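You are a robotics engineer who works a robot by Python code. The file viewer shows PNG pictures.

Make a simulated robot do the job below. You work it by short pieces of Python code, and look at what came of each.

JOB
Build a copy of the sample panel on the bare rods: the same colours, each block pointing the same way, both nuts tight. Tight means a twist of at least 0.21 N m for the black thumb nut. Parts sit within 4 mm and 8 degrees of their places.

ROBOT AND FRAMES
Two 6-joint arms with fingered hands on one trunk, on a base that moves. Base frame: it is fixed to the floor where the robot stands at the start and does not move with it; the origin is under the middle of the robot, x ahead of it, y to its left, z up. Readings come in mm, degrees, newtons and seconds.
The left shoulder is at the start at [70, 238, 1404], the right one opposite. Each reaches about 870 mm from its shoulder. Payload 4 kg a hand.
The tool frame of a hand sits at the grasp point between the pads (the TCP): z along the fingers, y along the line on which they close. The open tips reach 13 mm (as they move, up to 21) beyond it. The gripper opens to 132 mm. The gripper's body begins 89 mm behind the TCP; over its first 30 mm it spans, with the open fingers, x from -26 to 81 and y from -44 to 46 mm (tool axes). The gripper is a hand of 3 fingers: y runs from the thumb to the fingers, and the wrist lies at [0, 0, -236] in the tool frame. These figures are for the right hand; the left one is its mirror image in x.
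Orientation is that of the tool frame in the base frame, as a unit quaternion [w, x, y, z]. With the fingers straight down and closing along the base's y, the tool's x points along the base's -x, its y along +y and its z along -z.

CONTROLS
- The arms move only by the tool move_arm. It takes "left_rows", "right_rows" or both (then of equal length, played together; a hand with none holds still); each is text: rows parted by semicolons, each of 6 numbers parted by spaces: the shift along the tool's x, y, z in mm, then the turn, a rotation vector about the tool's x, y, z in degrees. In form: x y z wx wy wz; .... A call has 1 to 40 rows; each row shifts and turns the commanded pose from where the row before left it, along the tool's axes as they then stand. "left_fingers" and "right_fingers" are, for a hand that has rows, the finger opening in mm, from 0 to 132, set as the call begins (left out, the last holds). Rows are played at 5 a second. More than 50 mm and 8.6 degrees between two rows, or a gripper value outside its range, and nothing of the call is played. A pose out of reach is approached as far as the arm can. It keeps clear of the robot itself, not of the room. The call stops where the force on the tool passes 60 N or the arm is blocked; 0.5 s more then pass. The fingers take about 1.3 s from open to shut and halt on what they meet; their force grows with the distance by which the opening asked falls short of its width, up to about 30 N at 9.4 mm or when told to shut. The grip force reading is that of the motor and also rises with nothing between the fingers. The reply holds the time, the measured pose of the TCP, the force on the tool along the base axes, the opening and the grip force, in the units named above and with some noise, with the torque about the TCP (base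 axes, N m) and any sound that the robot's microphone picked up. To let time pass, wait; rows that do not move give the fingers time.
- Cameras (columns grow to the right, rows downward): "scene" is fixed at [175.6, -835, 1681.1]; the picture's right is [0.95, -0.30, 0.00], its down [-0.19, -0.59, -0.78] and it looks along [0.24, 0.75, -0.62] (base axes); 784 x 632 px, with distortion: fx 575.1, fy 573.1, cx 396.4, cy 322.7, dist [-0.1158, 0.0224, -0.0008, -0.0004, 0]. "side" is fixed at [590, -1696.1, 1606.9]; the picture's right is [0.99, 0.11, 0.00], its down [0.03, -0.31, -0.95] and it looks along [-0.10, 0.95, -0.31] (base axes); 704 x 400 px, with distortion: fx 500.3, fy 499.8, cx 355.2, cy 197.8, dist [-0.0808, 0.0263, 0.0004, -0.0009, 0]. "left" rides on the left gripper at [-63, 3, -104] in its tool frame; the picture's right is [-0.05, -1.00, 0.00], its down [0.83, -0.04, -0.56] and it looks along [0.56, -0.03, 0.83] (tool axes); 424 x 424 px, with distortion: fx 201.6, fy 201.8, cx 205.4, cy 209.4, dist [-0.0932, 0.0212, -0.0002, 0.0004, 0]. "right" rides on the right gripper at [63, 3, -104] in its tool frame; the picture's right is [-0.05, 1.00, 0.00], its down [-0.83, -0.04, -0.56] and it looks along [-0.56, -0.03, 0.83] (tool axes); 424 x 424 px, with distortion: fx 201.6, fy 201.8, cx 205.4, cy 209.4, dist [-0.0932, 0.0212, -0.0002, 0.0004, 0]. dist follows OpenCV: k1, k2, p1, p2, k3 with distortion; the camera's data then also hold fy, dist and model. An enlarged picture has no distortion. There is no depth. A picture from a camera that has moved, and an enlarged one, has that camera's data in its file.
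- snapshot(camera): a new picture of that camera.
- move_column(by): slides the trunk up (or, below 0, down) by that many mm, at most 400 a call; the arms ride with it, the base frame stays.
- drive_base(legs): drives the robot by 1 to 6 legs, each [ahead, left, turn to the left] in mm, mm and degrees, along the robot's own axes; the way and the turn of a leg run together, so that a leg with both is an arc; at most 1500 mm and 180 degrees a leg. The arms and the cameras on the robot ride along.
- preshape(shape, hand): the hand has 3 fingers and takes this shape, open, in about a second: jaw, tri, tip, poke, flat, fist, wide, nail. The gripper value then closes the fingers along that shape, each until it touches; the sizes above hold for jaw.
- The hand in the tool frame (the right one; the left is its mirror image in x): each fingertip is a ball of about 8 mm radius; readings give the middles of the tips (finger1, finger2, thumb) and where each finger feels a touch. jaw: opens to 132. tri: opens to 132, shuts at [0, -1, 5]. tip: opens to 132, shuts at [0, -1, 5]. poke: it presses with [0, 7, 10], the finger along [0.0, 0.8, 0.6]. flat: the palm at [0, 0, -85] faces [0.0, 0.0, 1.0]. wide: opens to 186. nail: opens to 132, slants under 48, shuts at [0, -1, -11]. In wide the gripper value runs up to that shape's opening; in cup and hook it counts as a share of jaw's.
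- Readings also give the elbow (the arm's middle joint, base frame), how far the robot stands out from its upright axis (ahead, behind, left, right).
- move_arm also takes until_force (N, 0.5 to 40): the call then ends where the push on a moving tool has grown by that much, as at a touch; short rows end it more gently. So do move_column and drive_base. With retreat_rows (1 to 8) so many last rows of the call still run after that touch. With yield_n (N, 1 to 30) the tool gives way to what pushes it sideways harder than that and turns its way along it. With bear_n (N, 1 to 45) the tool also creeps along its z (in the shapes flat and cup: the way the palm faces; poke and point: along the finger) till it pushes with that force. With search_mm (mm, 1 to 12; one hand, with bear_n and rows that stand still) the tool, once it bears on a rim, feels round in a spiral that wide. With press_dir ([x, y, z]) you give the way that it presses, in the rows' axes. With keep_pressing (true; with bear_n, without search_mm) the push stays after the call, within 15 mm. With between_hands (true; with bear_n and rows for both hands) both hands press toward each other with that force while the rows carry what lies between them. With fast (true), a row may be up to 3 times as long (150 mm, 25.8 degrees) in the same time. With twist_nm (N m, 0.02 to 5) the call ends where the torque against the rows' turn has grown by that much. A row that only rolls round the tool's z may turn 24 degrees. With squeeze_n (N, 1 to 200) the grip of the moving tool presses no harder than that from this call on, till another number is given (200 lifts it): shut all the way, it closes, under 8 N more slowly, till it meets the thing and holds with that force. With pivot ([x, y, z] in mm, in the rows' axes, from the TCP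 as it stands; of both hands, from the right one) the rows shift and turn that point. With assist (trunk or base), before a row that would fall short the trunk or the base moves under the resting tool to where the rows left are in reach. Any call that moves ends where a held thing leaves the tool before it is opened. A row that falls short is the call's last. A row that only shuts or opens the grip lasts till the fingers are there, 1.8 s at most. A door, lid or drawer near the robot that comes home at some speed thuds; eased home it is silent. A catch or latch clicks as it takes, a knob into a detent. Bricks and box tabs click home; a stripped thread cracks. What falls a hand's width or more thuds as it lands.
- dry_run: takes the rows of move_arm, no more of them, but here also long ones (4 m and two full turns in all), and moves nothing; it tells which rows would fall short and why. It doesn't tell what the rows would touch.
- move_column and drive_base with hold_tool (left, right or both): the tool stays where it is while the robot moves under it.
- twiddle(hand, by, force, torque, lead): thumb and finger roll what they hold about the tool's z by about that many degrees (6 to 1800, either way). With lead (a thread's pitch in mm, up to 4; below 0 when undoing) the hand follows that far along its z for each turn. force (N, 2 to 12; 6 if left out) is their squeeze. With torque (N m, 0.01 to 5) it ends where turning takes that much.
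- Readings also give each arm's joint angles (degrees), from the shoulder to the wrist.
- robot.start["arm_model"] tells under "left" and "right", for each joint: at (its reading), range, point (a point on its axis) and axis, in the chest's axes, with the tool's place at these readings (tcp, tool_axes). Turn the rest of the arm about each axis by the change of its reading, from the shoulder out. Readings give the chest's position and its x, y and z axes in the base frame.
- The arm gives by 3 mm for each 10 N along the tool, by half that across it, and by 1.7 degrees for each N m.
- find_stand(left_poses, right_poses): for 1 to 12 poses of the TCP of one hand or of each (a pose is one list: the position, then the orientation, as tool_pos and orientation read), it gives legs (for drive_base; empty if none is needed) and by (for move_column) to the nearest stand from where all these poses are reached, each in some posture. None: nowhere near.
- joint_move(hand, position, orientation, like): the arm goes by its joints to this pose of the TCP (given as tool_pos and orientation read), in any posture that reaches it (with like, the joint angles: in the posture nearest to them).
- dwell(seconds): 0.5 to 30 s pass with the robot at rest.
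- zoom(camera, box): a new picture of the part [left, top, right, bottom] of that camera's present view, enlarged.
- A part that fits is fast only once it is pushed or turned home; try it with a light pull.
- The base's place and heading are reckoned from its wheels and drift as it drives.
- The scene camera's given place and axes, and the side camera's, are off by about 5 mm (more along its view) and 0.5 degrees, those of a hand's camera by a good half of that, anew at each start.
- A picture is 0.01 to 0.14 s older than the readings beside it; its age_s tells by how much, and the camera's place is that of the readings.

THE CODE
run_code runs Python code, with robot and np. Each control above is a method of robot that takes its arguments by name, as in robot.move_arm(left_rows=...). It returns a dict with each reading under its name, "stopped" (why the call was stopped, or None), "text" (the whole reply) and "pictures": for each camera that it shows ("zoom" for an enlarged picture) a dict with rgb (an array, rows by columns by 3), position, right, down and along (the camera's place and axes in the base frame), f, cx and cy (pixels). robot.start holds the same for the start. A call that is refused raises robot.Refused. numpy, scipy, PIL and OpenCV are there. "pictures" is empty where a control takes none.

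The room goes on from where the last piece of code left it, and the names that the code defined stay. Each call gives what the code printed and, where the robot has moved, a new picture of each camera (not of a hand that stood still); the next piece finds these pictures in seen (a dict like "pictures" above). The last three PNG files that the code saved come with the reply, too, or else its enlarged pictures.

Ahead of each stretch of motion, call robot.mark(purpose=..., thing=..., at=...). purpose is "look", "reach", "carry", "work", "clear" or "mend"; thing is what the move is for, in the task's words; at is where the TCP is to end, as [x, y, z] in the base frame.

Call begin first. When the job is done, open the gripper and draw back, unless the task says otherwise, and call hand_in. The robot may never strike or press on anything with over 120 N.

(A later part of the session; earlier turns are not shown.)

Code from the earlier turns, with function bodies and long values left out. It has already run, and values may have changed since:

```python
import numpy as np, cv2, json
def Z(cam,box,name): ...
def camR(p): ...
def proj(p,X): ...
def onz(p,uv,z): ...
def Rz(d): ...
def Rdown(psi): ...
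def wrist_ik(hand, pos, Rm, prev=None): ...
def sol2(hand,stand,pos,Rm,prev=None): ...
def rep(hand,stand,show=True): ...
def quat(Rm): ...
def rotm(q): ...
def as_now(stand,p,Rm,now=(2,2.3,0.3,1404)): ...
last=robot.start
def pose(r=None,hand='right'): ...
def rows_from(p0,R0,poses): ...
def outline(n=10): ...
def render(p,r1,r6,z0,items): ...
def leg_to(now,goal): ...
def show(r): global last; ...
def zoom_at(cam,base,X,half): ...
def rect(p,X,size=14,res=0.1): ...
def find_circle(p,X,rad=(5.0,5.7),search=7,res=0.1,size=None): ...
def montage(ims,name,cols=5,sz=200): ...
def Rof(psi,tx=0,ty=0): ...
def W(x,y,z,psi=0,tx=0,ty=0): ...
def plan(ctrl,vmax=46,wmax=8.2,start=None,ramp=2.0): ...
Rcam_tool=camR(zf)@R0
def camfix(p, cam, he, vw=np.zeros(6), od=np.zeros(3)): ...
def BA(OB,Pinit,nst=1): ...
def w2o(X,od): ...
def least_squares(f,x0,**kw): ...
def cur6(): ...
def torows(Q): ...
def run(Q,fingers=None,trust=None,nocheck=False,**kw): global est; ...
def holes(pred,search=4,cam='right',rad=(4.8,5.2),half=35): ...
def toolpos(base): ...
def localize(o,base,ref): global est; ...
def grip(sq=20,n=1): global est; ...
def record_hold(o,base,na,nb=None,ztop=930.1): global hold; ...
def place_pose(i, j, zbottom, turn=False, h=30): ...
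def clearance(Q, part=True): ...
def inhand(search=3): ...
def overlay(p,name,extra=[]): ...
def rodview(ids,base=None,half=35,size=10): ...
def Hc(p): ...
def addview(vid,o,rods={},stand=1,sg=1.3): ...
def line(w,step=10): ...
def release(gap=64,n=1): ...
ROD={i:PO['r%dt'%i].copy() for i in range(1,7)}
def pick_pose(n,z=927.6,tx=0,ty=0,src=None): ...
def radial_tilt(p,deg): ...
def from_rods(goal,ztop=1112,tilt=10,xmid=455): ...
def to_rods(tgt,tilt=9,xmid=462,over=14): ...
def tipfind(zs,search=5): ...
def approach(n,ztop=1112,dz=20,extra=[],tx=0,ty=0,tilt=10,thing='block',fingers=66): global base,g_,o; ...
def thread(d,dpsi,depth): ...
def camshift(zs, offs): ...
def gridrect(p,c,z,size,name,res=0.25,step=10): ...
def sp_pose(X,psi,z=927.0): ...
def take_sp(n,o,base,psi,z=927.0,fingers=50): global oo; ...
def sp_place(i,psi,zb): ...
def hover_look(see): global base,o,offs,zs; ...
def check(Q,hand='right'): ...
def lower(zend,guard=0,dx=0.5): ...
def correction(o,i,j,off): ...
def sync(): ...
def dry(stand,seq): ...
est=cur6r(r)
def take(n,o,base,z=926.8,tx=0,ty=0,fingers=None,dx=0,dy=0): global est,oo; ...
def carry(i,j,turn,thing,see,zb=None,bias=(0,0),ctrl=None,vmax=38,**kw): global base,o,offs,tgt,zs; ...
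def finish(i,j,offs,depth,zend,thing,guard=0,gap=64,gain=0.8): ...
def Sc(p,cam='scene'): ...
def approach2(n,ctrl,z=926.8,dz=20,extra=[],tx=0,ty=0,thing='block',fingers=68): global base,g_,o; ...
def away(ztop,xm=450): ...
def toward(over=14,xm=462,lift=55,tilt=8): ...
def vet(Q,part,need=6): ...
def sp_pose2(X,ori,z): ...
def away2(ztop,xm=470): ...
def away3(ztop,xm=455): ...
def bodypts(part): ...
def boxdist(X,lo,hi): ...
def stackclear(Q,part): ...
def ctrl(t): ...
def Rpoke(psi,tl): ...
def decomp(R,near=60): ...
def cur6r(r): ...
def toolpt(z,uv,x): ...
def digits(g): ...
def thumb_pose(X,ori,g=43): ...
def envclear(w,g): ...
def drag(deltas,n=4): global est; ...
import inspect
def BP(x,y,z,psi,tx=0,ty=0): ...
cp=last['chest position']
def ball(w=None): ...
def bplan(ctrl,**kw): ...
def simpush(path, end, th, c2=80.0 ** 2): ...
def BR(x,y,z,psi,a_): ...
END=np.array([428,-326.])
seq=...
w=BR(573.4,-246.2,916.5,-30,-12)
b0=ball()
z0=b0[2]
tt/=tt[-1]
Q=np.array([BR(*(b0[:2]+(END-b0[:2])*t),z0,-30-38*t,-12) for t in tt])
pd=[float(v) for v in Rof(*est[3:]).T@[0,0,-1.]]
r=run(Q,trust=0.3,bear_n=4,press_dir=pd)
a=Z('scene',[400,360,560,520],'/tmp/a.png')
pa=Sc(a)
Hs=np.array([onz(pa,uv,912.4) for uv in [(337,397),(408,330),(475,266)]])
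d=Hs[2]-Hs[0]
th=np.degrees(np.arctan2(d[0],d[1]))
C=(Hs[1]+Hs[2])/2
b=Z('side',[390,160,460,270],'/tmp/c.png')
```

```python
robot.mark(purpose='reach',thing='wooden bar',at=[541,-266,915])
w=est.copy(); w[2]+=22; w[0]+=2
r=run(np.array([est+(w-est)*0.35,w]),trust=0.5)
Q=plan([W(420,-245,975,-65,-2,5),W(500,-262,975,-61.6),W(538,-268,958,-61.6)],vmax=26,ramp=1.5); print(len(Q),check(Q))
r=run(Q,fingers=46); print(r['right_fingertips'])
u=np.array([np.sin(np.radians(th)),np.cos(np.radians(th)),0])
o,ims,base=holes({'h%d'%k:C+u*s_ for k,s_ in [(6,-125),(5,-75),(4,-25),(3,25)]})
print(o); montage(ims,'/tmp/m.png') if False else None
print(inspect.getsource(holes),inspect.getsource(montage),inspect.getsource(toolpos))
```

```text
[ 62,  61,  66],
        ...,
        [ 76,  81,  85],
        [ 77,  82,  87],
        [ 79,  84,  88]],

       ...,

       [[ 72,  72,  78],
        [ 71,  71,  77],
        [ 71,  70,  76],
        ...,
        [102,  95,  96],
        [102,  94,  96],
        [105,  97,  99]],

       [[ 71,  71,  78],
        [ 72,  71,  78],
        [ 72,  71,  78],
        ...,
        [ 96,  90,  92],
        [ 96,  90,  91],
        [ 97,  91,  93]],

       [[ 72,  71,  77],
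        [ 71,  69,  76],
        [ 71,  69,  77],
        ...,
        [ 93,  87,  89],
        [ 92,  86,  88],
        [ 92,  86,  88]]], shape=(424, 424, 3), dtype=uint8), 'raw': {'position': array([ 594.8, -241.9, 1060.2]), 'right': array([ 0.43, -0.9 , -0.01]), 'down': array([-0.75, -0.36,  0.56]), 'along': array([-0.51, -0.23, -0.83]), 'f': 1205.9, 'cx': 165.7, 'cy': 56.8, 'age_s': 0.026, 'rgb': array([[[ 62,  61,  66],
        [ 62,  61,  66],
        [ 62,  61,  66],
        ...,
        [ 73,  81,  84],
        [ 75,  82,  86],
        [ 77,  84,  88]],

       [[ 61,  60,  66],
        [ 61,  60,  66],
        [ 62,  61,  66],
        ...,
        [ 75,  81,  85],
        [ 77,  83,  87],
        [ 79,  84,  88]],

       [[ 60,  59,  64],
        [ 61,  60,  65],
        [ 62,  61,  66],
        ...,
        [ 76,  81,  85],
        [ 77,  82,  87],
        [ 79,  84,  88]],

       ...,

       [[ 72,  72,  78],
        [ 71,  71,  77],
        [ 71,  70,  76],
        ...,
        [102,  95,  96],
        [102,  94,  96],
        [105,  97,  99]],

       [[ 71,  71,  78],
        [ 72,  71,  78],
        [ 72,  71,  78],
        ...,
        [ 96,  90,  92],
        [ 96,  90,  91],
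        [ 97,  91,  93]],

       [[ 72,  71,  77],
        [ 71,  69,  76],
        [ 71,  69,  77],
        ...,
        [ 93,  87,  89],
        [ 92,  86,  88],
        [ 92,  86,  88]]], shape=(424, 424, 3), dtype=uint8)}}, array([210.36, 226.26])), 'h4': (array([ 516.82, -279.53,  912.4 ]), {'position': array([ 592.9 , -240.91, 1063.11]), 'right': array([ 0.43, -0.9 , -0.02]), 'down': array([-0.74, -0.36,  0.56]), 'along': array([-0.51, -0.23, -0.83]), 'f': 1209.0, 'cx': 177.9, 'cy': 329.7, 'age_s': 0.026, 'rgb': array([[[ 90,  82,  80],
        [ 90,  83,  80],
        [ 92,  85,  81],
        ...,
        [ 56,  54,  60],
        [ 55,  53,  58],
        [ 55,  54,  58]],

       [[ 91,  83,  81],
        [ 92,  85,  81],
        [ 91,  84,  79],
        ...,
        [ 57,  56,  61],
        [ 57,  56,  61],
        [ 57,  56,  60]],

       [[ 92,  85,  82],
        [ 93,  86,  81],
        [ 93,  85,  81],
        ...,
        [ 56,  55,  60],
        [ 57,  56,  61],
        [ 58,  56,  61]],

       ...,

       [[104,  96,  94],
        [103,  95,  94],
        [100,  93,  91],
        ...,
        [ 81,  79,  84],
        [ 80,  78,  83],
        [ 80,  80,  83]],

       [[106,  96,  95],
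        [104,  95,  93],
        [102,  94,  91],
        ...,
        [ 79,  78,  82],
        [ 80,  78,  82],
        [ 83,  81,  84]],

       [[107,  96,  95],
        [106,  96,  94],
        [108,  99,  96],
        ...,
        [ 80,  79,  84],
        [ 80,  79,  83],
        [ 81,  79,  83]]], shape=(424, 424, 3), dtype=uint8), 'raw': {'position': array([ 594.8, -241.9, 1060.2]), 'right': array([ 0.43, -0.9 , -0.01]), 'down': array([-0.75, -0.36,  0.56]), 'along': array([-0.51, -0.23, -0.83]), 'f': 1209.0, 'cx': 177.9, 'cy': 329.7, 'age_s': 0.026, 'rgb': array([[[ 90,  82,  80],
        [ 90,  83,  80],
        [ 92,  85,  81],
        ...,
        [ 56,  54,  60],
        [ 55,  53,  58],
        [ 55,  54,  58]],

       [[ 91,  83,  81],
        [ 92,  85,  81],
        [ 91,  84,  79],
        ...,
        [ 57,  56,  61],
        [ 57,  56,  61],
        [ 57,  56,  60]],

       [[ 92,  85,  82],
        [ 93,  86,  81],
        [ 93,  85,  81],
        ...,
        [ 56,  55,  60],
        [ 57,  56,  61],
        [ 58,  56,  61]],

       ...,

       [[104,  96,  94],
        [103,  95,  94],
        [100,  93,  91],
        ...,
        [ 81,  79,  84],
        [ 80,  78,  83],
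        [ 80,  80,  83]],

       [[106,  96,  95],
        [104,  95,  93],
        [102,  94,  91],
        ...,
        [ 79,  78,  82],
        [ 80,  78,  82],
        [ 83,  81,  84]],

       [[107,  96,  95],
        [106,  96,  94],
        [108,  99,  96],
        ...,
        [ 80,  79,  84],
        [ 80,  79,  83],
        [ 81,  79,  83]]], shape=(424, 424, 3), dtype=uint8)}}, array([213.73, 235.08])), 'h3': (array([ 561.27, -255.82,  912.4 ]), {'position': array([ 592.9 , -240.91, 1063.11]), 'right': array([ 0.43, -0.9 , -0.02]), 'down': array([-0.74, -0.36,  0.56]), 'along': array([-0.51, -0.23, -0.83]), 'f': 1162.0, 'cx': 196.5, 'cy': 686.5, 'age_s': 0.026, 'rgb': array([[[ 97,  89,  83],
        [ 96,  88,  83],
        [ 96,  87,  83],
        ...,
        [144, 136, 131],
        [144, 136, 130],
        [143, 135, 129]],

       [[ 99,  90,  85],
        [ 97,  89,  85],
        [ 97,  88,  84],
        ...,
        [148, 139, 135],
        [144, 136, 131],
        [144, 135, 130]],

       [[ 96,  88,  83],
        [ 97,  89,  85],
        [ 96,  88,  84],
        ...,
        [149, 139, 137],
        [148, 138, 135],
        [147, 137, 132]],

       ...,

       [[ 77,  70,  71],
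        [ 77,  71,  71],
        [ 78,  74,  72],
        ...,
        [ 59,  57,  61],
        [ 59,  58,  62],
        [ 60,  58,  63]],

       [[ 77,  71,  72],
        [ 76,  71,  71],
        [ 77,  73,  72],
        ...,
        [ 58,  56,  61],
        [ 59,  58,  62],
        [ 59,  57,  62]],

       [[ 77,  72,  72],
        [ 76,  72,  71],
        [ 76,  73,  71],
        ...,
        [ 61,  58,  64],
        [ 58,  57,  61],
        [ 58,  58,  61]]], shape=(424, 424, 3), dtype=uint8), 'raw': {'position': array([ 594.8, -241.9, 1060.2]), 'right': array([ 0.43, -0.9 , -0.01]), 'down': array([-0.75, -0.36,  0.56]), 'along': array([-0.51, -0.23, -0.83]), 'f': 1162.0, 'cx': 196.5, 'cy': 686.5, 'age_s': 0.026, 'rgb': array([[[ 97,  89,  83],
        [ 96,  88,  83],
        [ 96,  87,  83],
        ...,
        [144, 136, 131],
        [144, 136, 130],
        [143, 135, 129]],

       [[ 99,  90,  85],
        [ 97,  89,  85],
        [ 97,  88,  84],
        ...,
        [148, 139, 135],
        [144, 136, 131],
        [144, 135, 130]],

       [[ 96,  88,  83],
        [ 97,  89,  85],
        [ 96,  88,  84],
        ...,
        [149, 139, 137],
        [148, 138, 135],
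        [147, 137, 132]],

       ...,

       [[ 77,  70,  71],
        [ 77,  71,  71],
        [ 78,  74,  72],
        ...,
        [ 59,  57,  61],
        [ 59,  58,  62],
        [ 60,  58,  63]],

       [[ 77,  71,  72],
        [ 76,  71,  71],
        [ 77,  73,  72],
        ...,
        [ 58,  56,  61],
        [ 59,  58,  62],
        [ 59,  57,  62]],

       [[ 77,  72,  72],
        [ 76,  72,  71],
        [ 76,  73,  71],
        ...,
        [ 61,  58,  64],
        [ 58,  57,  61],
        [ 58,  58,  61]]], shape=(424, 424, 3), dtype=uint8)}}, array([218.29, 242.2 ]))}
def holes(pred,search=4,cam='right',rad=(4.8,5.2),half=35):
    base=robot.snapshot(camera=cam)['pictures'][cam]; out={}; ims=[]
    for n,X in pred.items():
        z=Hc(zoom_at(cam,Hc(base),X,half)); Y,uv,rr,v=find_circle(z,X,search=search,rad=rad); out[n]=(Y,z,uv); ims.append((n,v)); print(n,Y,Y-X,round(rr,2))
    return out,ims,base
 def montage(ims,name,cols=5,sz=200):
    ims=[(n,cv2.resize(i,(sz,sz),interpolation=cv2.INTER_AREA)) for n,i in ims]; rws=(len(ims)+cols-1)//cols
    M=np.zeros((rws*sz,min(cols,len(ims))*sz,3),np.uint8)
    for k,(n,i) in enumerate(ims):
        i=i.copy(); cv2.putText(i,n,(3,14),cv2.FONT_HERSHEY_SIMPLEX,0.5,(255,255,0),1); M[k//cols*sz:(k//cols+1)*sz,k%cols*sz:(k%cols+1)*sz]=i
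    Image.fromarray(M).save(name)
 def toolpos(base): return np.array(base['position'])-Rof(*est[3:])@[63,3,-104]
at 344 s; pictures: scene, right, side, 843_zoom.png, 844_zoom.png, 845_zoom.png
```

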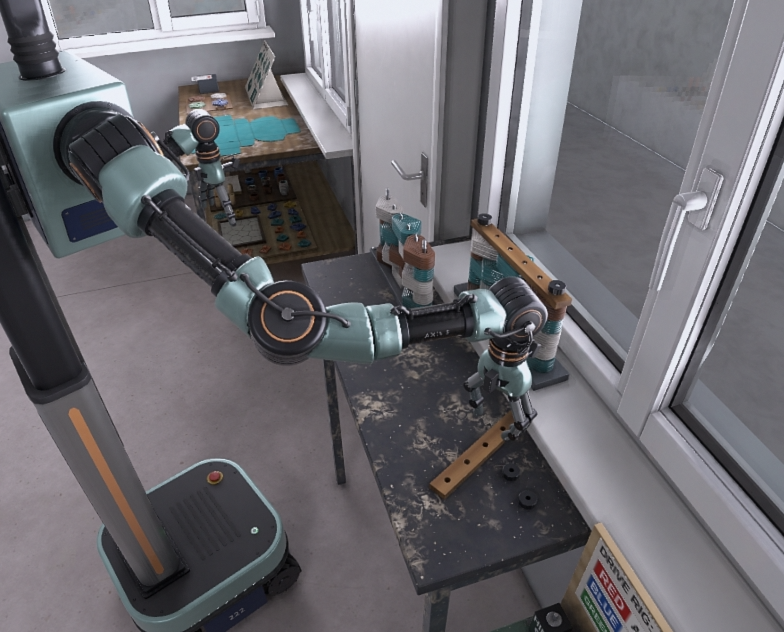

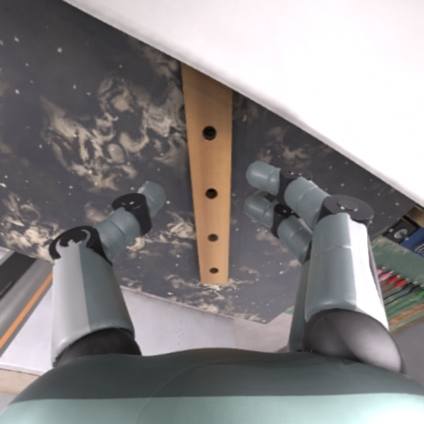

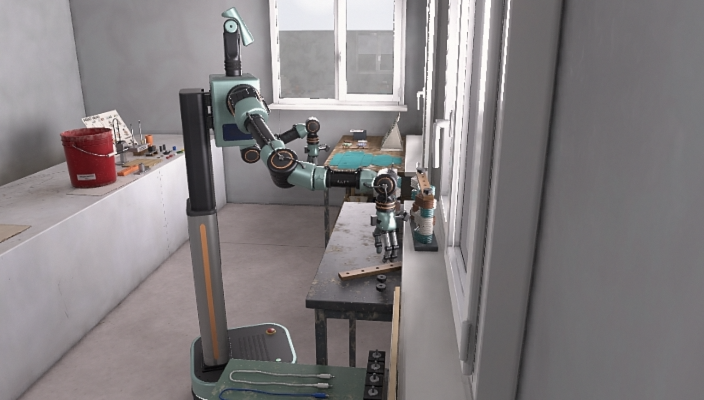

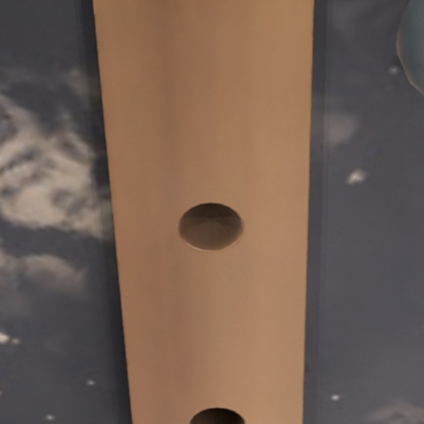

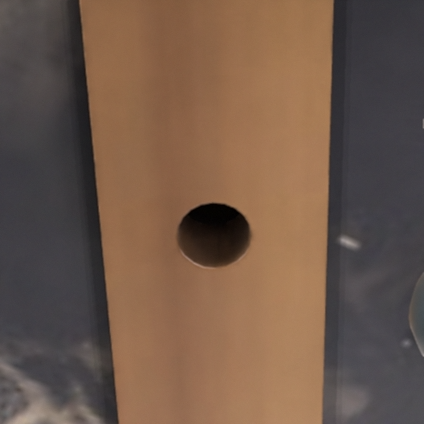

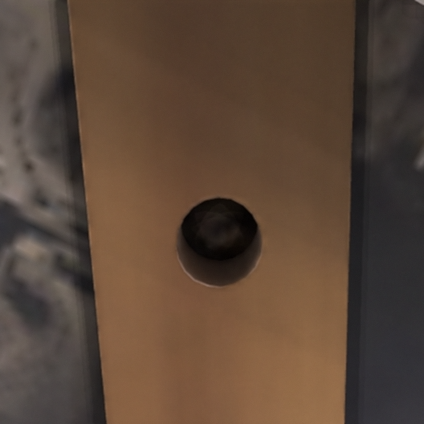

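```python
for k in o: print(k,o[k][0])
montage(ims,'/tmp/m.png')
print(est,last['right_tool_pos'],last['right_fingertips'],last['right_finger_gap'],last['right_shape'],toolpos(base))
b=Z('side',[365,185,435,285],'/tmp/b.png')
```

```text
h6 [ 427.87 -326.78  912.4 ]
h5 [ 472.37 -303.13  912.4 ]
h4 [ 516.82 -279.53  912.4 ]
h3 [ 561.27 -255.82  912.4 ]
[ 538.15 -268.6   957.1   -61.68    0.17    0.28] [538.3, -269.2, 956.2] [[12.1, 32.9, 5.2], [-12.3, 32.3, 5.3], [0.2, -40.4, 4.2]] 56.6 wide [ 537.41 -268.84  956.2 ]
at 344 s; pictures: m.png, b.png
```

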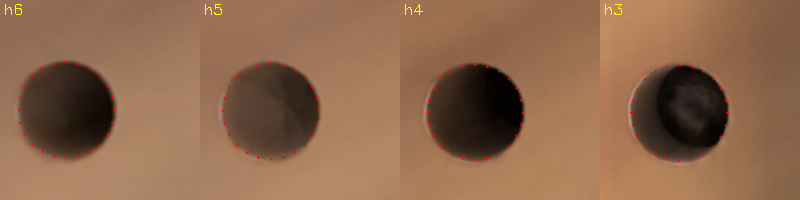

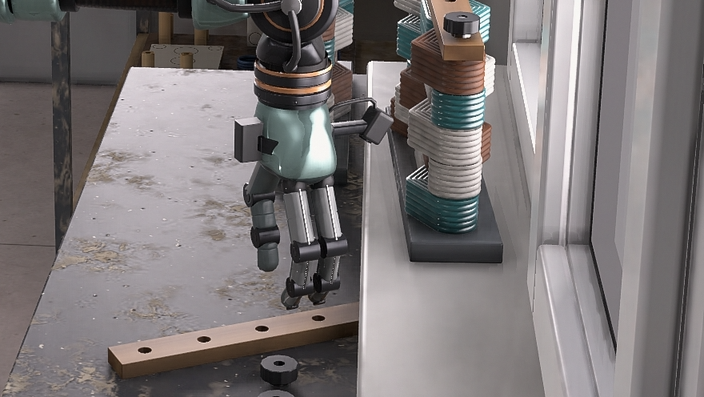

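```python
w=est.copy(); w[:2]+=[1.0,1.5]; w[2]=914.7; w[3:]=[-62,0,0]
Q=plan([w],vmax=16,ramp=1.5)
r=run(Q[:-1],trust=1); print(r['right_fingertips'])
r=run(Q[-1:],until_force=4,trust=0.6); print(r['right_fingertips'])
c=Z('right',[110,100,320,310],'/tmp/c.png')
```

```text
t 345.2 stop None | pos [537.9, -267.4, 918.7] F [-1.2, 0.2, -0.3] T [-0.03, -0.02, -0.03] gap 45.5 grip 0.1 q [18.6, 50.8, 0.0, 54.6, 47.8, -85.0, 57.7] chest 1386.9
    off [-1.13 -0.12 -0.99  0.2   0.29  0.16]
[[12.0, 31.3, 5.5], [-12.6, 30.3, 5.1], [1.0, -32.3, 4.1]]
t 345.9 stop None | pos [537.9, -265.8, 915.0] F [-0.1, -0.4, 1.3] T [-0.05, 0.0, -0.01] gap 46.1 grip 0.0 q [19.1, 50.2, 0.0, 53.6, 47.0, -84.4, 57.3] chest 1387.4
    right_touch [[11.0, 31.3, 14.8], [-11.7, 30.0, 15.2], None]
    off [-1.25  1.3   0.3   0.35  0.22  0.06]
[[12.0, 31.3, 5.5], [-10.9, 30.8, 5.8], [1.0, -32.3, 4.1]]
at 346 s; pictures: scene, right, side, c.png
```

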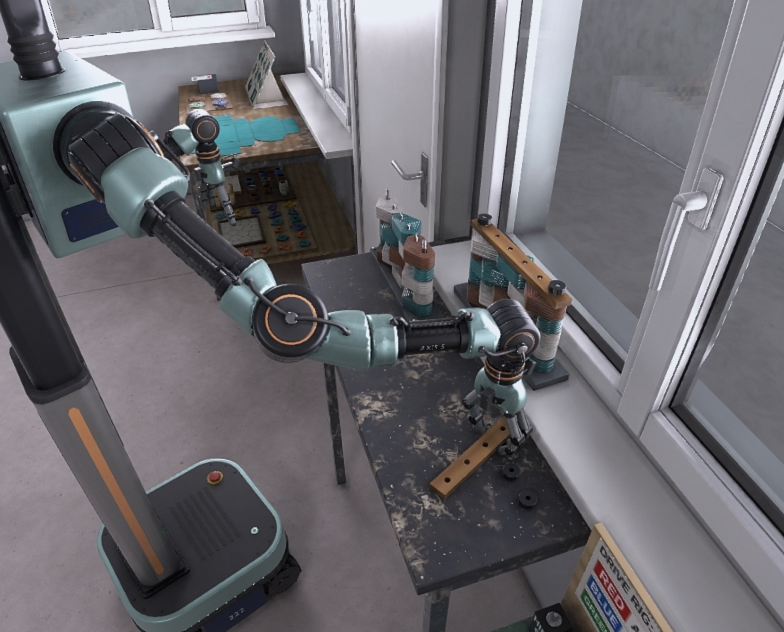

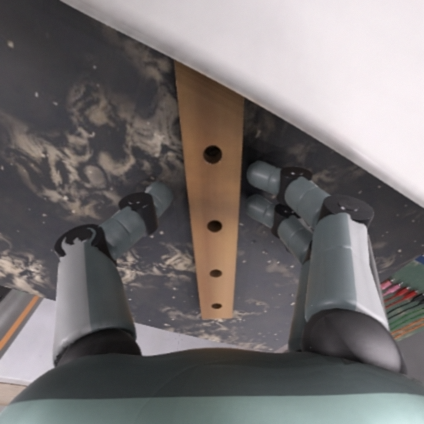

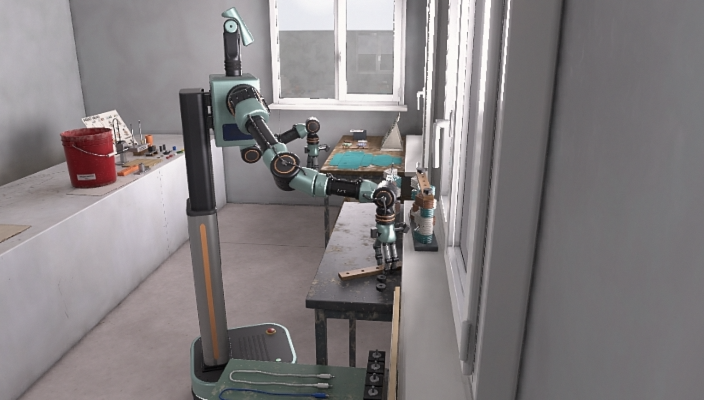

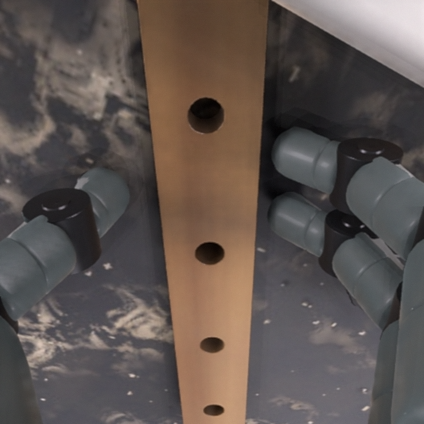

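```python
r=grip(25)
u=np.array([np.sin(np.radians(62)),np.cos(np.radians(62)),0]); C=np.array([539,-266.5,912.4])
o,ims,base=holes({'h%d'%k:C+u*s_ for k,s_ in [(6,-125),(5,-75),(4,-25),(3,25)]},search=5); montage(ims,'/tmp/m.png')
def totool(base,X):
    Rp=camR(base).T@Rcam_tool; t_=np.array(base['position'])-Rp@[63,3,-104]; return Rp.T@(np.array(X)-t_)
for k in o: print(k,totool(base,o[k][0]))
Rp=camR(base).T@Rcam_tool; print('up',Rp.T@[0,0,1.],est,toolpos(base))
c=Z('right',[110,100,320,310],'/tmp/c.png')
```

```text
t 347.4 stop None | pos [538.4, -265.9, 914.5] F [0.2, -0.4, 0.0] T [-0.06, 0.01, 0.04] gap 28.7 grip 24.6 q [19.2, 50.2, 0.0, 53.4, 47.0, -84.4, 57.1] chest 1387.3
    right_touch [[11.1, 17.3, 4.8], [-12.0, 16.5, 4.4], [0.7, -14.7, 2.5]]
[[11.8, 23.1, 5.0], [-12.3, 21.5, 5.1], [0.6, -20.5, 2.5]]
h6 [ 426.03 -326.53  912.4 ] [-2.6  -1.35  0.  ] 5.1
h5 [ 470.93 -302.61  912.4 ] [-1.85 -0.9   0.  ] 5.15
h4 [ 515.78 -278.74  912.4 ] [-1.15 -0.5   0.  ] 5.2
h3 [ 560.67 -254.76  912.4 ] [-0.4  0.   0. ] 5.25
h6 [-128.01    0.26    3.01]
h5 [-77.13   0.47   2.85]
h4 [-26.33   0.7    2.69]
h3 [24.56  0.87  2.53]
up [-0. -0. -1.] [ 538.65 -266.58  914.82  -61.86    0.09    0.02] [ 538.99 -265.51  914.78]
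at 347 s; pictures: scene, right, side, m.png, c.png
```

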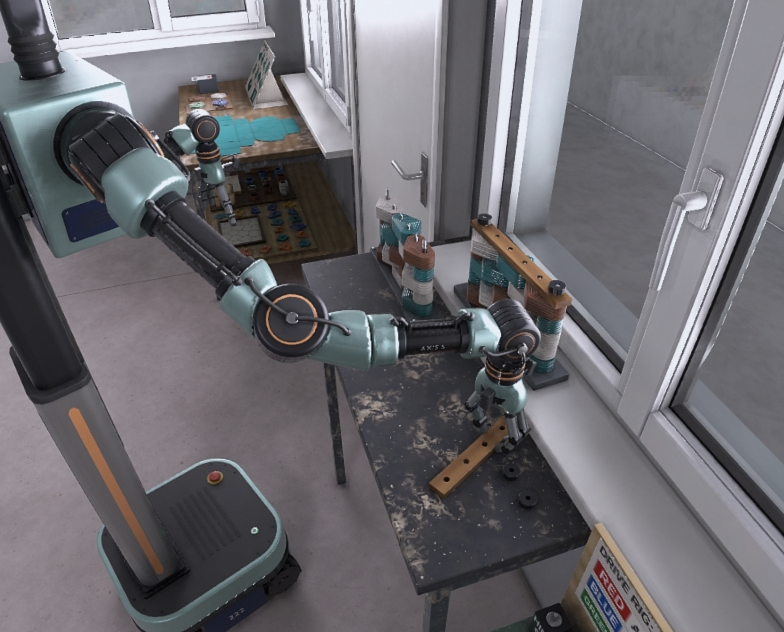

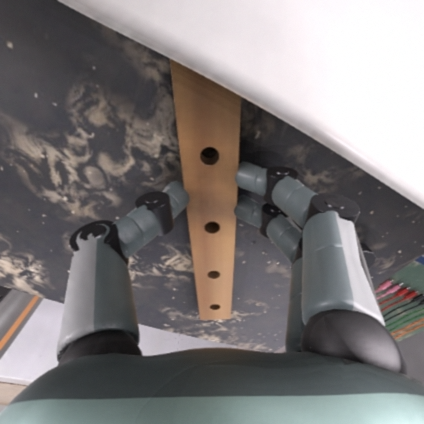

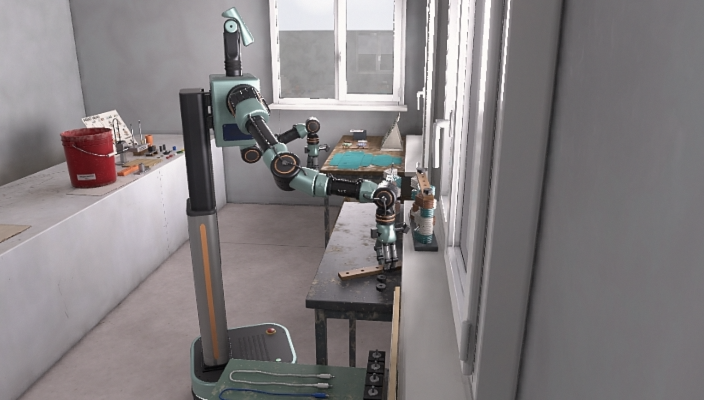

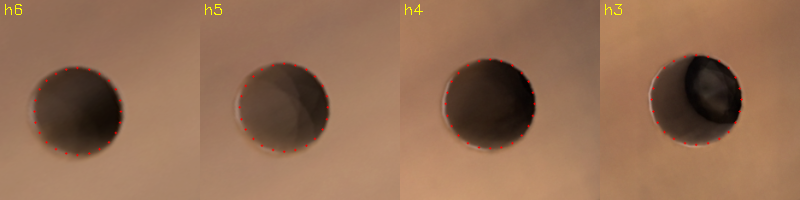

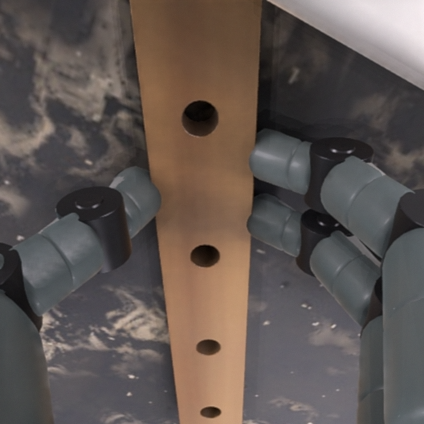

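```python
def barpts(w):
    R=Rof(*w[3:]); P=np.array([(x,y,z) for x in np.linspace(-150,150,31) for y in(-15.2,16.8) for z in (0.9,14.9)]); return w[:3]+P@R.T
def barclear(Q):
    out=[]
    for w in Q:
        X=barpts(w)
        dn=min(np.min(np.hypot(np.maximum(0,np.linalg.norm(X[:,:2]-n_,axis=1)-14),np.maximum(0,X[:,2]-916.4))) for n_ in ([535.7,-343.8],[536.6,-400.4]))
        box=lambda lo,hi: np.linalg.norm(np.maximum(0,np.maximum(np.array(lo)-X,X-np.array(hi))),axis=1).min()
        out.append((round(dn),round(X[:,0].max()),round(X[:,2].max()),round(box([495,76,900],[590,380,1068.3])),round(box([538,99,900],[546,357,1096.2])),round(box([504,63,900],[579,393,918]))))
    return out
Q1=plan([W(528,-268,917.5,-60),W(505,-262,917,-48),W(492,-240,917,-32),W(488,-215,917.5,-25)],vmax=16,wmax=5,ramp=1.5)
print(len(Q1),check(Q1)); 
for q,c_ in zip(Q1,barclear(Q1)): print(q.round(1),c_)
for p_ in [(542,228,1117),(542,228,1122),(505,228,1117),(520,100,1117),(500,0,1117),(490,-100,1100),(470,0,1080),(470,100,1100)]:
    s=sol2('right',(cp[0],cp[1],22.7,1494),np.array(p_,float),Rof(0)); print(p_,round(s[0],1),s[1].round())
```

```text
10 [(31, 6, 0), (31, 6, 0), (31, 6, 0), (32, 6, 0), (32, 6, 0), (32, 6, 0), (32, 6, 0), (32, 6, 0), (31, 6, 0), (31, 6, 0)]
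[ 533.1 -266.9  916.   -60.5    0.1    0. ] (38, 672, 915, 264, 300, 255)
[ 523.8 -265.8  917.   -57.     0.     0. ] (41, 659, 916, 253, 287, 242)
[ 515.5 -262.9  917.2  -52.5    0.     0. ] (46, 645, 916, 238, 270, 227)
[ 508.9 -259.   917.1  -48.1    0.     0. ] (50, 632, 916, 224, 255, 213)
[ 503.4 -254.3  917.1  -43.6    0.     0. ] (54, 619, 916, 211, 239, 199)
[ 498.8 -248.4  917.1  -39.1    0.     0. ] (58, 606, 916, 198, 224, 186)
[ 494.8 -240.8  917.1  -34.7    0.     0. ] (61, 594, 916, 185, 209, 172)
[ 491.3 -230.8  917.2  -30.2    0.     0. ] (65, 581, 916, 170, 193, 157)
[ 489.  -220.6  917.4  -26.7    0.     0. ] (66, 571, 916, 156, 179, 143)
[ 488.  -215.   917.5  -25.     0.     0. ] (67, 567, 917, 149, 172, 136)
(542, 228, 1117) 8.8 [  46.   -5.    0.   60.   -4. -106.   25.]
(542, 228, 1122) 8.0 [  46.   -5.    0.   61.   -4. -107.   25.]
(505, 228, 1117) 3.6 [  39.   -8.    0.   72.   -7. -111.   25.]
(520, 100, 1117) -0.7 [  32.    9.    0.   83.    9. -116.   22.]
(500, 0, 1117) -0.6 [  22.   26.    0.   94.   27. -116.   24.]
(490, -100, 1100) 11.0 [  11.   45.    0.   94.   46. -104.   25.]
(470, 0, 1080) 3.2 [  15.   26.    0.   98.   27. -112.   26.]
(470, 100, 1100) -3.0 [  23.    8.    0.   95.    8. -118.   23.]
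at 347 s; pictures: none, as the robot has not moved
```

```python
robot.mark(purpose='carry',thing='wooden bar',at=[542,228,1083])
Q1[:,2]=np.minimum(Q1[:,2],916.3)
r=run(Q1)
assert r['stopped'] is None and abs(r['right_finger_gap']-28.7)<3
a=Z('scene',[400,340,560,500],'/tmp/a.png')
```

```text
t 349.8 stop None | pos [489.1, -214.4, 914.8] F [-0.1, 0.5, -0.6] T [-0.01, -0.01, 0.0] gap 28.7 grip 25.1 q [0.7, 55.2, 0.0, 77.8, 55.7, -83.3, 38.0] chest 1387.3
    right_touch [[12.1, 17.2, 5.0], [-11.1, 17.1, 5.2], [-0.3, -14.7, 3.0]]
    off [ 1.1   0.6  -1.5  -0.16 -0.07 -0.32]
at 350 s; pictures: scene, right, side, a.png
```

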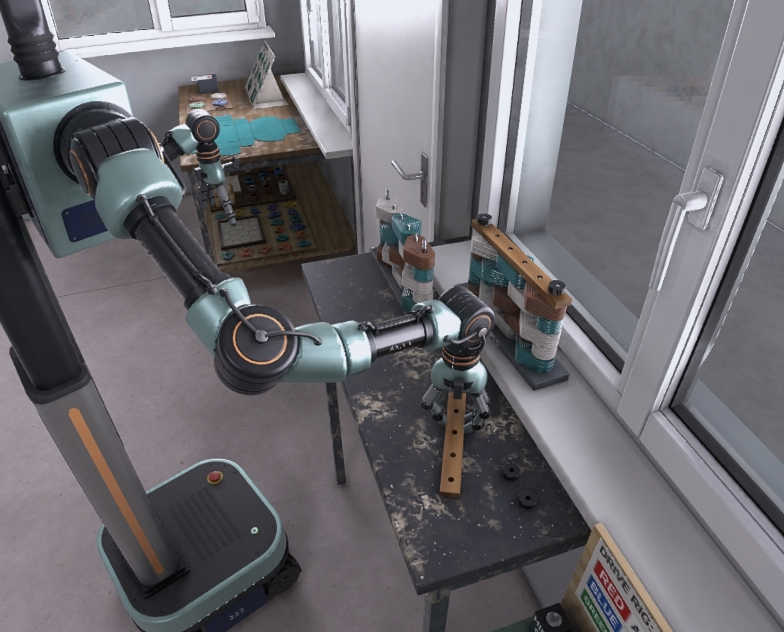

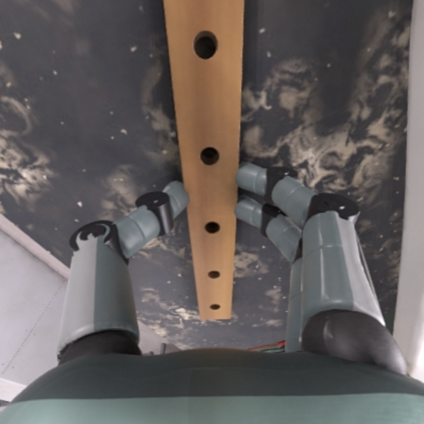

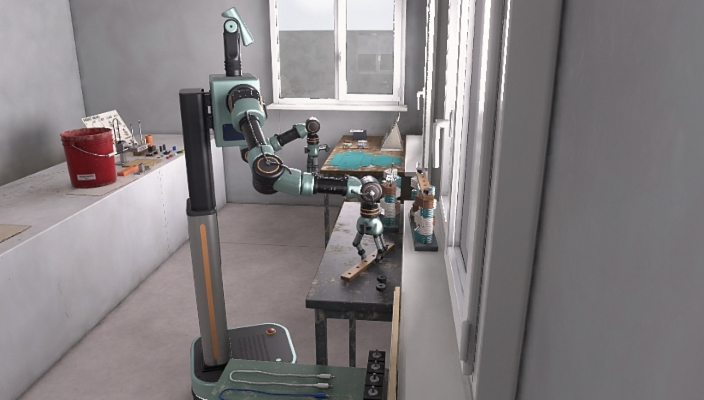

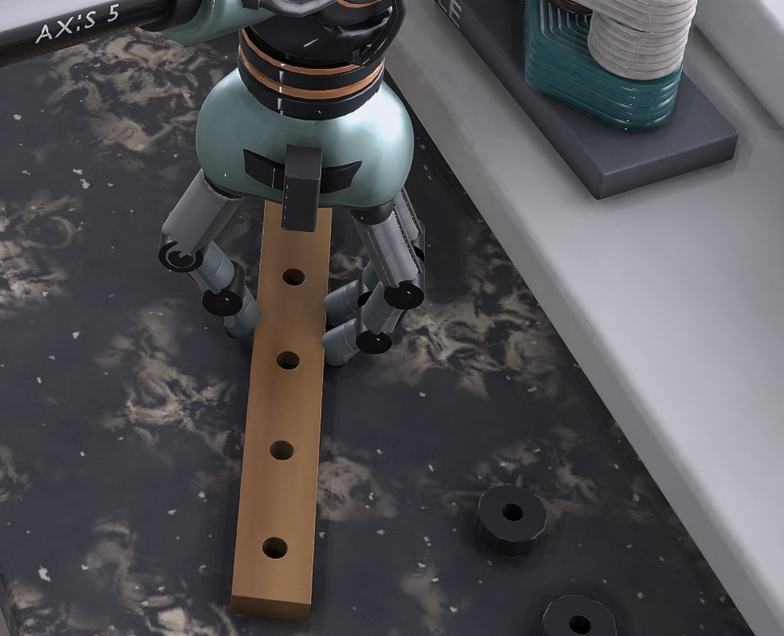

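```python
r=robot.move_column(by=106); show(r); est[2]+=106
print(r['trunk travel left (down, up)'])
Q2=plan([W(498,-205,1085,-15,0,-2),W(530,-140,1132,0,0,-5),W(540,-20,1128,0,0,-6),W(542,120,1124,0,0,-4),W(542,228,1118,0,0,0)],vmax=42,ramp=2.5)
for q,c_,k in zip(Q2,barclear(Q2),check(Q2)): print(q.round(1),c_,k)
print(ROD)
```

```text
t 351.6 stop None | pos [489.1, -214.4, 1022.3] F [1.0, 0.8, -0.7] T [-0.02, 0.03, -0.03] gap 28.7 grip 25.1 q [1.2, 55.0, 0.0, 77.4, 55.5, -83.7, 37.8] chest 1492.2
    right_touch [[12.1, 16.8, 5.2], [-10.7, 17.1, 4.8], [-0.4, -15.4, 3.2]]
[-939.0, 1.0]
[ 490.4 -212.7 1032.8  -23.2   -0.    -0.5] (119, 565, 1033, 145, 168, 166) (30, 6, 0)
[ 494.8 -206.4 1054.7  -19.4   -0.    -1.2] (134, 561, 1055, 136, 159, 174) (29, 6, 0)
[ 503.6 -190.4 1084.2  -13.4   -0.    -2.4] (156, 555, 1085, 117, 141, 184) (26, 6, 0)
[ 515.9 -161.2 1109.2   -7.    -0.    -3.7] (179, 552, 1111, 90, 111, 191) (21, 6, 0)
[ 526.5 -124.6 1122.7   -2.7    0.    -4.7] (200, 551, 1124, 63, 76, 193) (15, 6, 0)
[ 533.2  -84.9 1128.1   -0.6    0.    -5.3] (218, 553, 1129, 45, 40, 194) (10, 6, 0)
[ 536.9  -44.5 1128.7   -0.1    0.    -5.5] (238, 555, 1129, 44, 21, 194) (6, 6, 0)
[ 538.9   -3.9 1127.6    0.     0.    -5.3] (263, 557, 1128, 43, 20, 193) (4, 6, 0)
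[ 540.2   36.7 1126.4    0.     0.    -5. ] (291, 558, 1127, 42, 18, 192) (2, 6, 0)
[ 541.    77.3 1125.     0.     0.    -4.3] (321, 559, 1125, 41, 17, 191) (2, 6, 0)
[ 541.5  117.9 1123.4    0.     0.    -3.4] (354, 559, 1124, 39, 16, 190) (2, 6, 0)
[ 541.8  158.5 1121.6    0.     0.    -2.3] (388, 559, 1121, 38, 15, 188) (4, 6, 0)
[ 542.   193.2 1119.9    0.     0.    -1.2] (418, 559, 1119, 36, 14, 187) (5, 6, 0)
[ 542.   216.4 1118.6    0.     0.    -0.4] (438, 559, 1118, 35, 13, 186) (7, 6, 0)
[ 542.  228. 1118.    0.    0.    0.] (449, 559, 1117, 35, 13, 185) (8, 6, 0)
{1: array([ 542.08,  353.01, 1096.21]), 2: array([ 542.03,  302.98, 1079.22]), 3: array([ 542.05,  252.99, 1079.23]), 4: array([ 542.11,  202.99, 1079.25]), 5: array([ 542.14,  153.05, 1079.26]), 6: array([ 542.08,  103.04, 1096.22])}
at 352 s; pictures: scene, right, left, side
```

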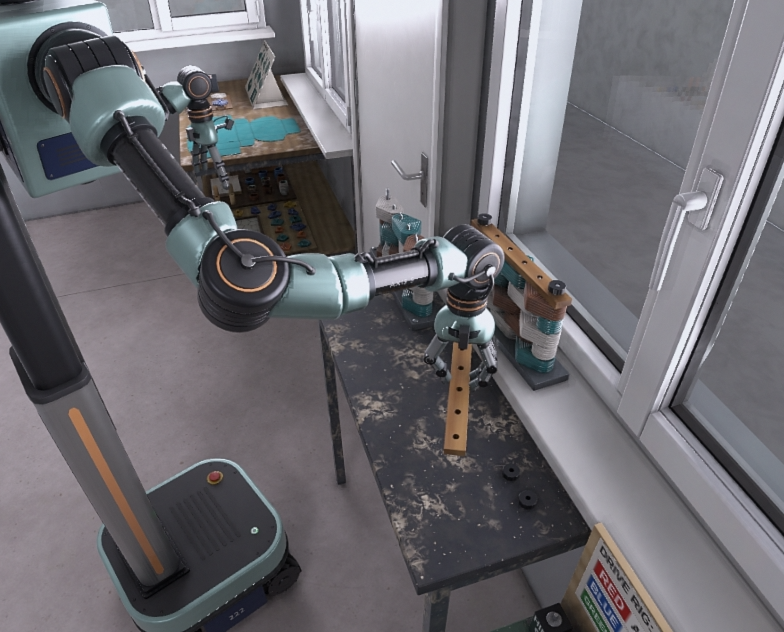

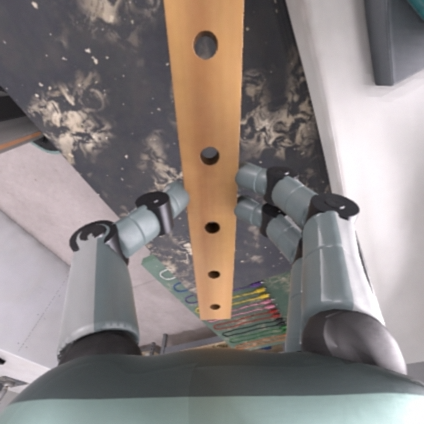

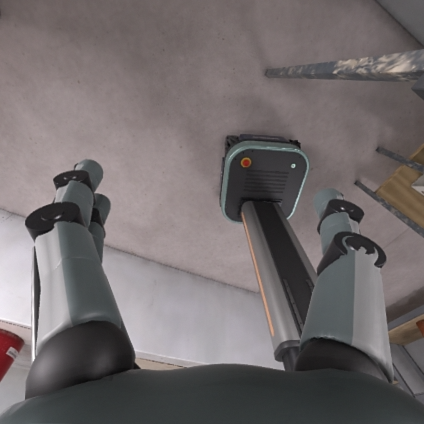

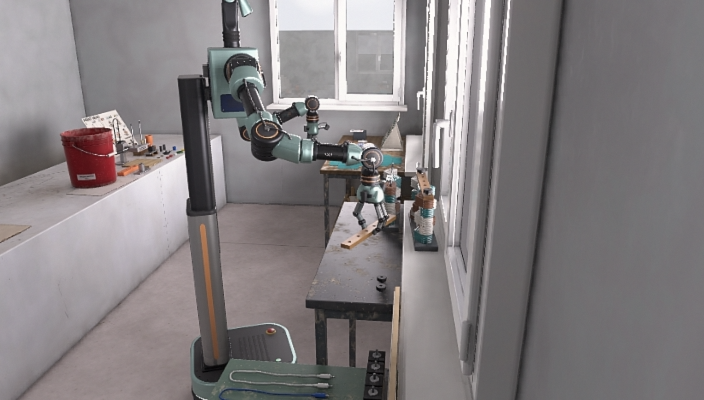

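```python
Q2=plan([W(498,-205,1085,-15,0,-2),W(532,-140,1132,0,0,-5),W(544,-20,1127,0,0,-6),W(545,120,1123,0,0,-5),W(541.3,227.8,1118,-0.2,0,0)],vmax=42,ramp=3)
print(min(check(Q2)))
r=run(Q2)
c=Z('right',[100,0,320,220],'/tmp/c.png')
a=Z('scene',[365,160,465,270],'/tmp/a.png')
b=Z('side',[372,150,416,200],'/tmp/b.png')
```

```text
(3, 6, 0)
t 356.1 stop None | pos [542.4, 229.0, 1116.8] F [0.1, 0.3, 0.0] T [-0.01, 0.02, 0.0] gap 28.1 grip 25.5 q [45.0, -5.0, 0.0, 62.8, -3.4, -107.6, 25.6] chest 1492.4
    right_touch [[11.4, 17.2, 5.1], [-11.0, 16.8, 5.1], [0.2, -15.3, 4.3]]
    off [ 1.1   1.2  -1.2  -0.12  0.24 -0.08]
at 356 s; pictures: scene, right, side, c.png, a.png, b.png
```

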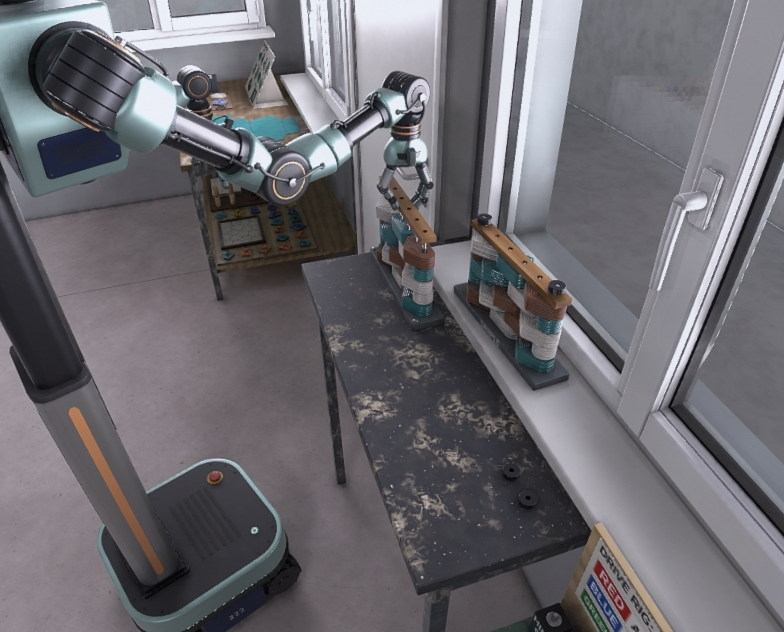

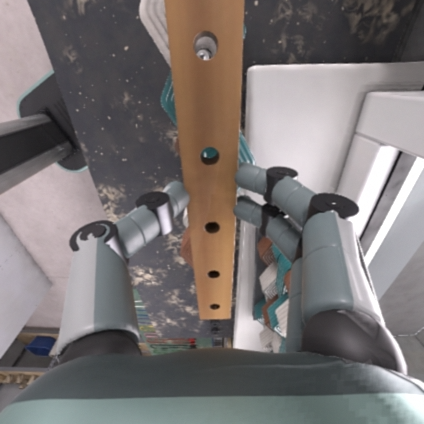

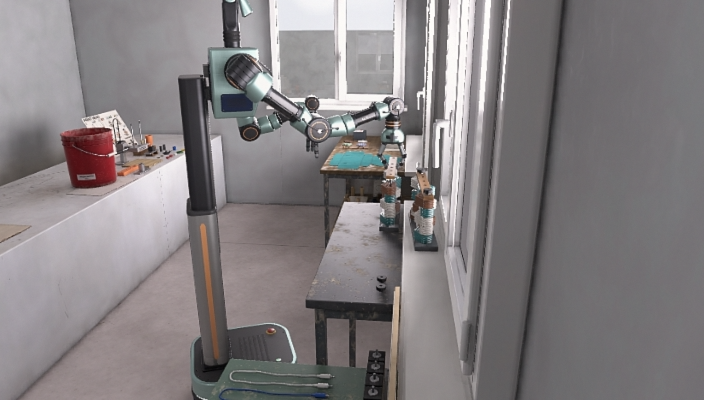

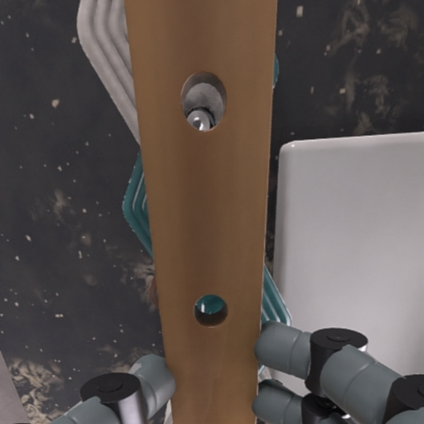

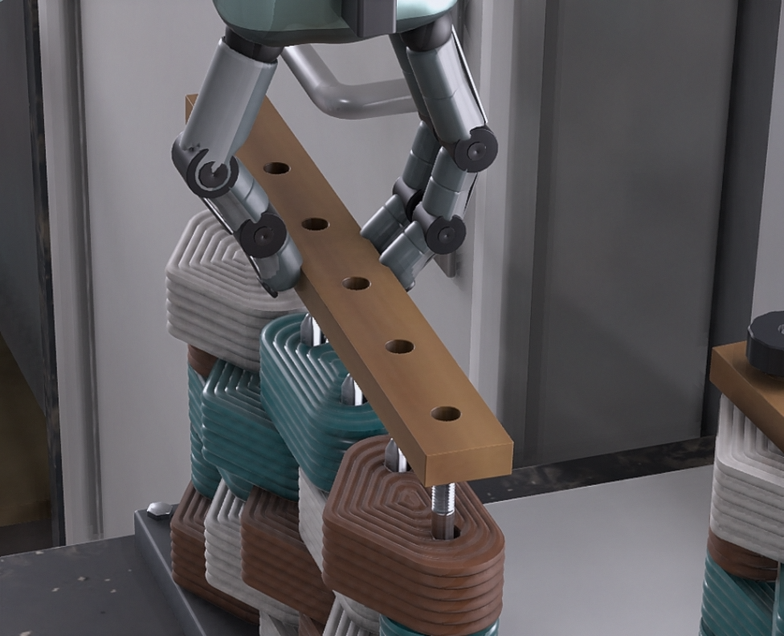

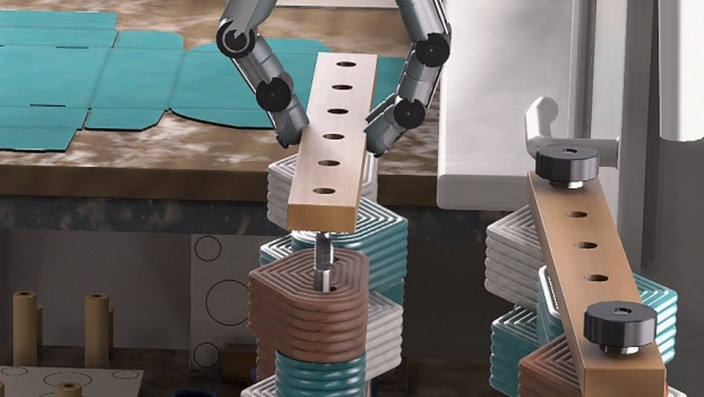

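```python
ztop=est[2]-0.9-0.4
pred={'h%d'%k:np.array([542.7,ROD[k][1]+0.8,ztop]) for k in range(2,7)}
o,ims,base=holes(pred,search=3); 
zs=rodview([2],base=base); offs,ims2=tipfind(zs,search=3); montage(ims+ims2,'/tmp/m.png',6,200)
for k in o: print(k,totool(base,o[k][0]))
print(toolpos(base),est, o['h2'][1]['position'])
a=Z('scene',[405,218,445,262],'/tmp/a.png'); pa=Sc(a)
b=Z('side',[379,154,403,190],'/tmp/b.png'); pb=Sc(b,'side')
print('scene',proj(pa,ROD[6]-[0,0,15]),proj(pa,ROD[6]-[0,0,27]),proj(pa,[*ROD[6][:2],ztop]))
print('side',proj(pb,ROD[6]-[0,0,15]),proj(pb,ROD[6]-[0,0,27]),[proj(pb,[*ROD[k][:2],ztop]).round(1) for k in range(1,7)])
```

```text
h2 [ 543.6   302.38 1116.1 ] [ 0.9 -1.4  0. ] 4.6
h3 [ 543.05  252.74 1116.1 ] [ 0.35 -1.05  0.  ] 5.15
h4 [ 542.5   202.09 1116.1 ] [-0.2 -1.7  0. ] 5.1
h5 [ 541.9   151.85 1116.1 ] [-0.8 -2.   0. ] 5.05
h6 [ 541.35  101.79 1116.1 ] [-1.35 -2.05  0.  ] 5.1
rod 2 [ 1.8  -0.75] 1.6
h2 [74.2   1.26  2.83]
h3 [24.55  0.96  2.75]
h4 [-26.1    0.66   2.66]
h5 [-76.34   0.32   2.58]
h6 [-126.41    0.02    2.49]
[ 541.99  228.23 1118.76] [ 541.85  228.4  1117.4    -0.26    0.12   -0.04] [ 543.39  289.78 1225.78]
scene [[379.47 411.07]] [[377.   484.21]] [[386.86 192.96]]
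side [[344.66 318.85]] [[343.85 352.52]] [array([[369.4,  47.7]]), array([[365.2,  79. ]]), array([[361. , 111.8]]), array([[356.7, 146.2]]), array([[352.1, 182.3]]), array([[347. , 220.2]])]
at 356 s; pictures: m.png, a.png, b.png
```

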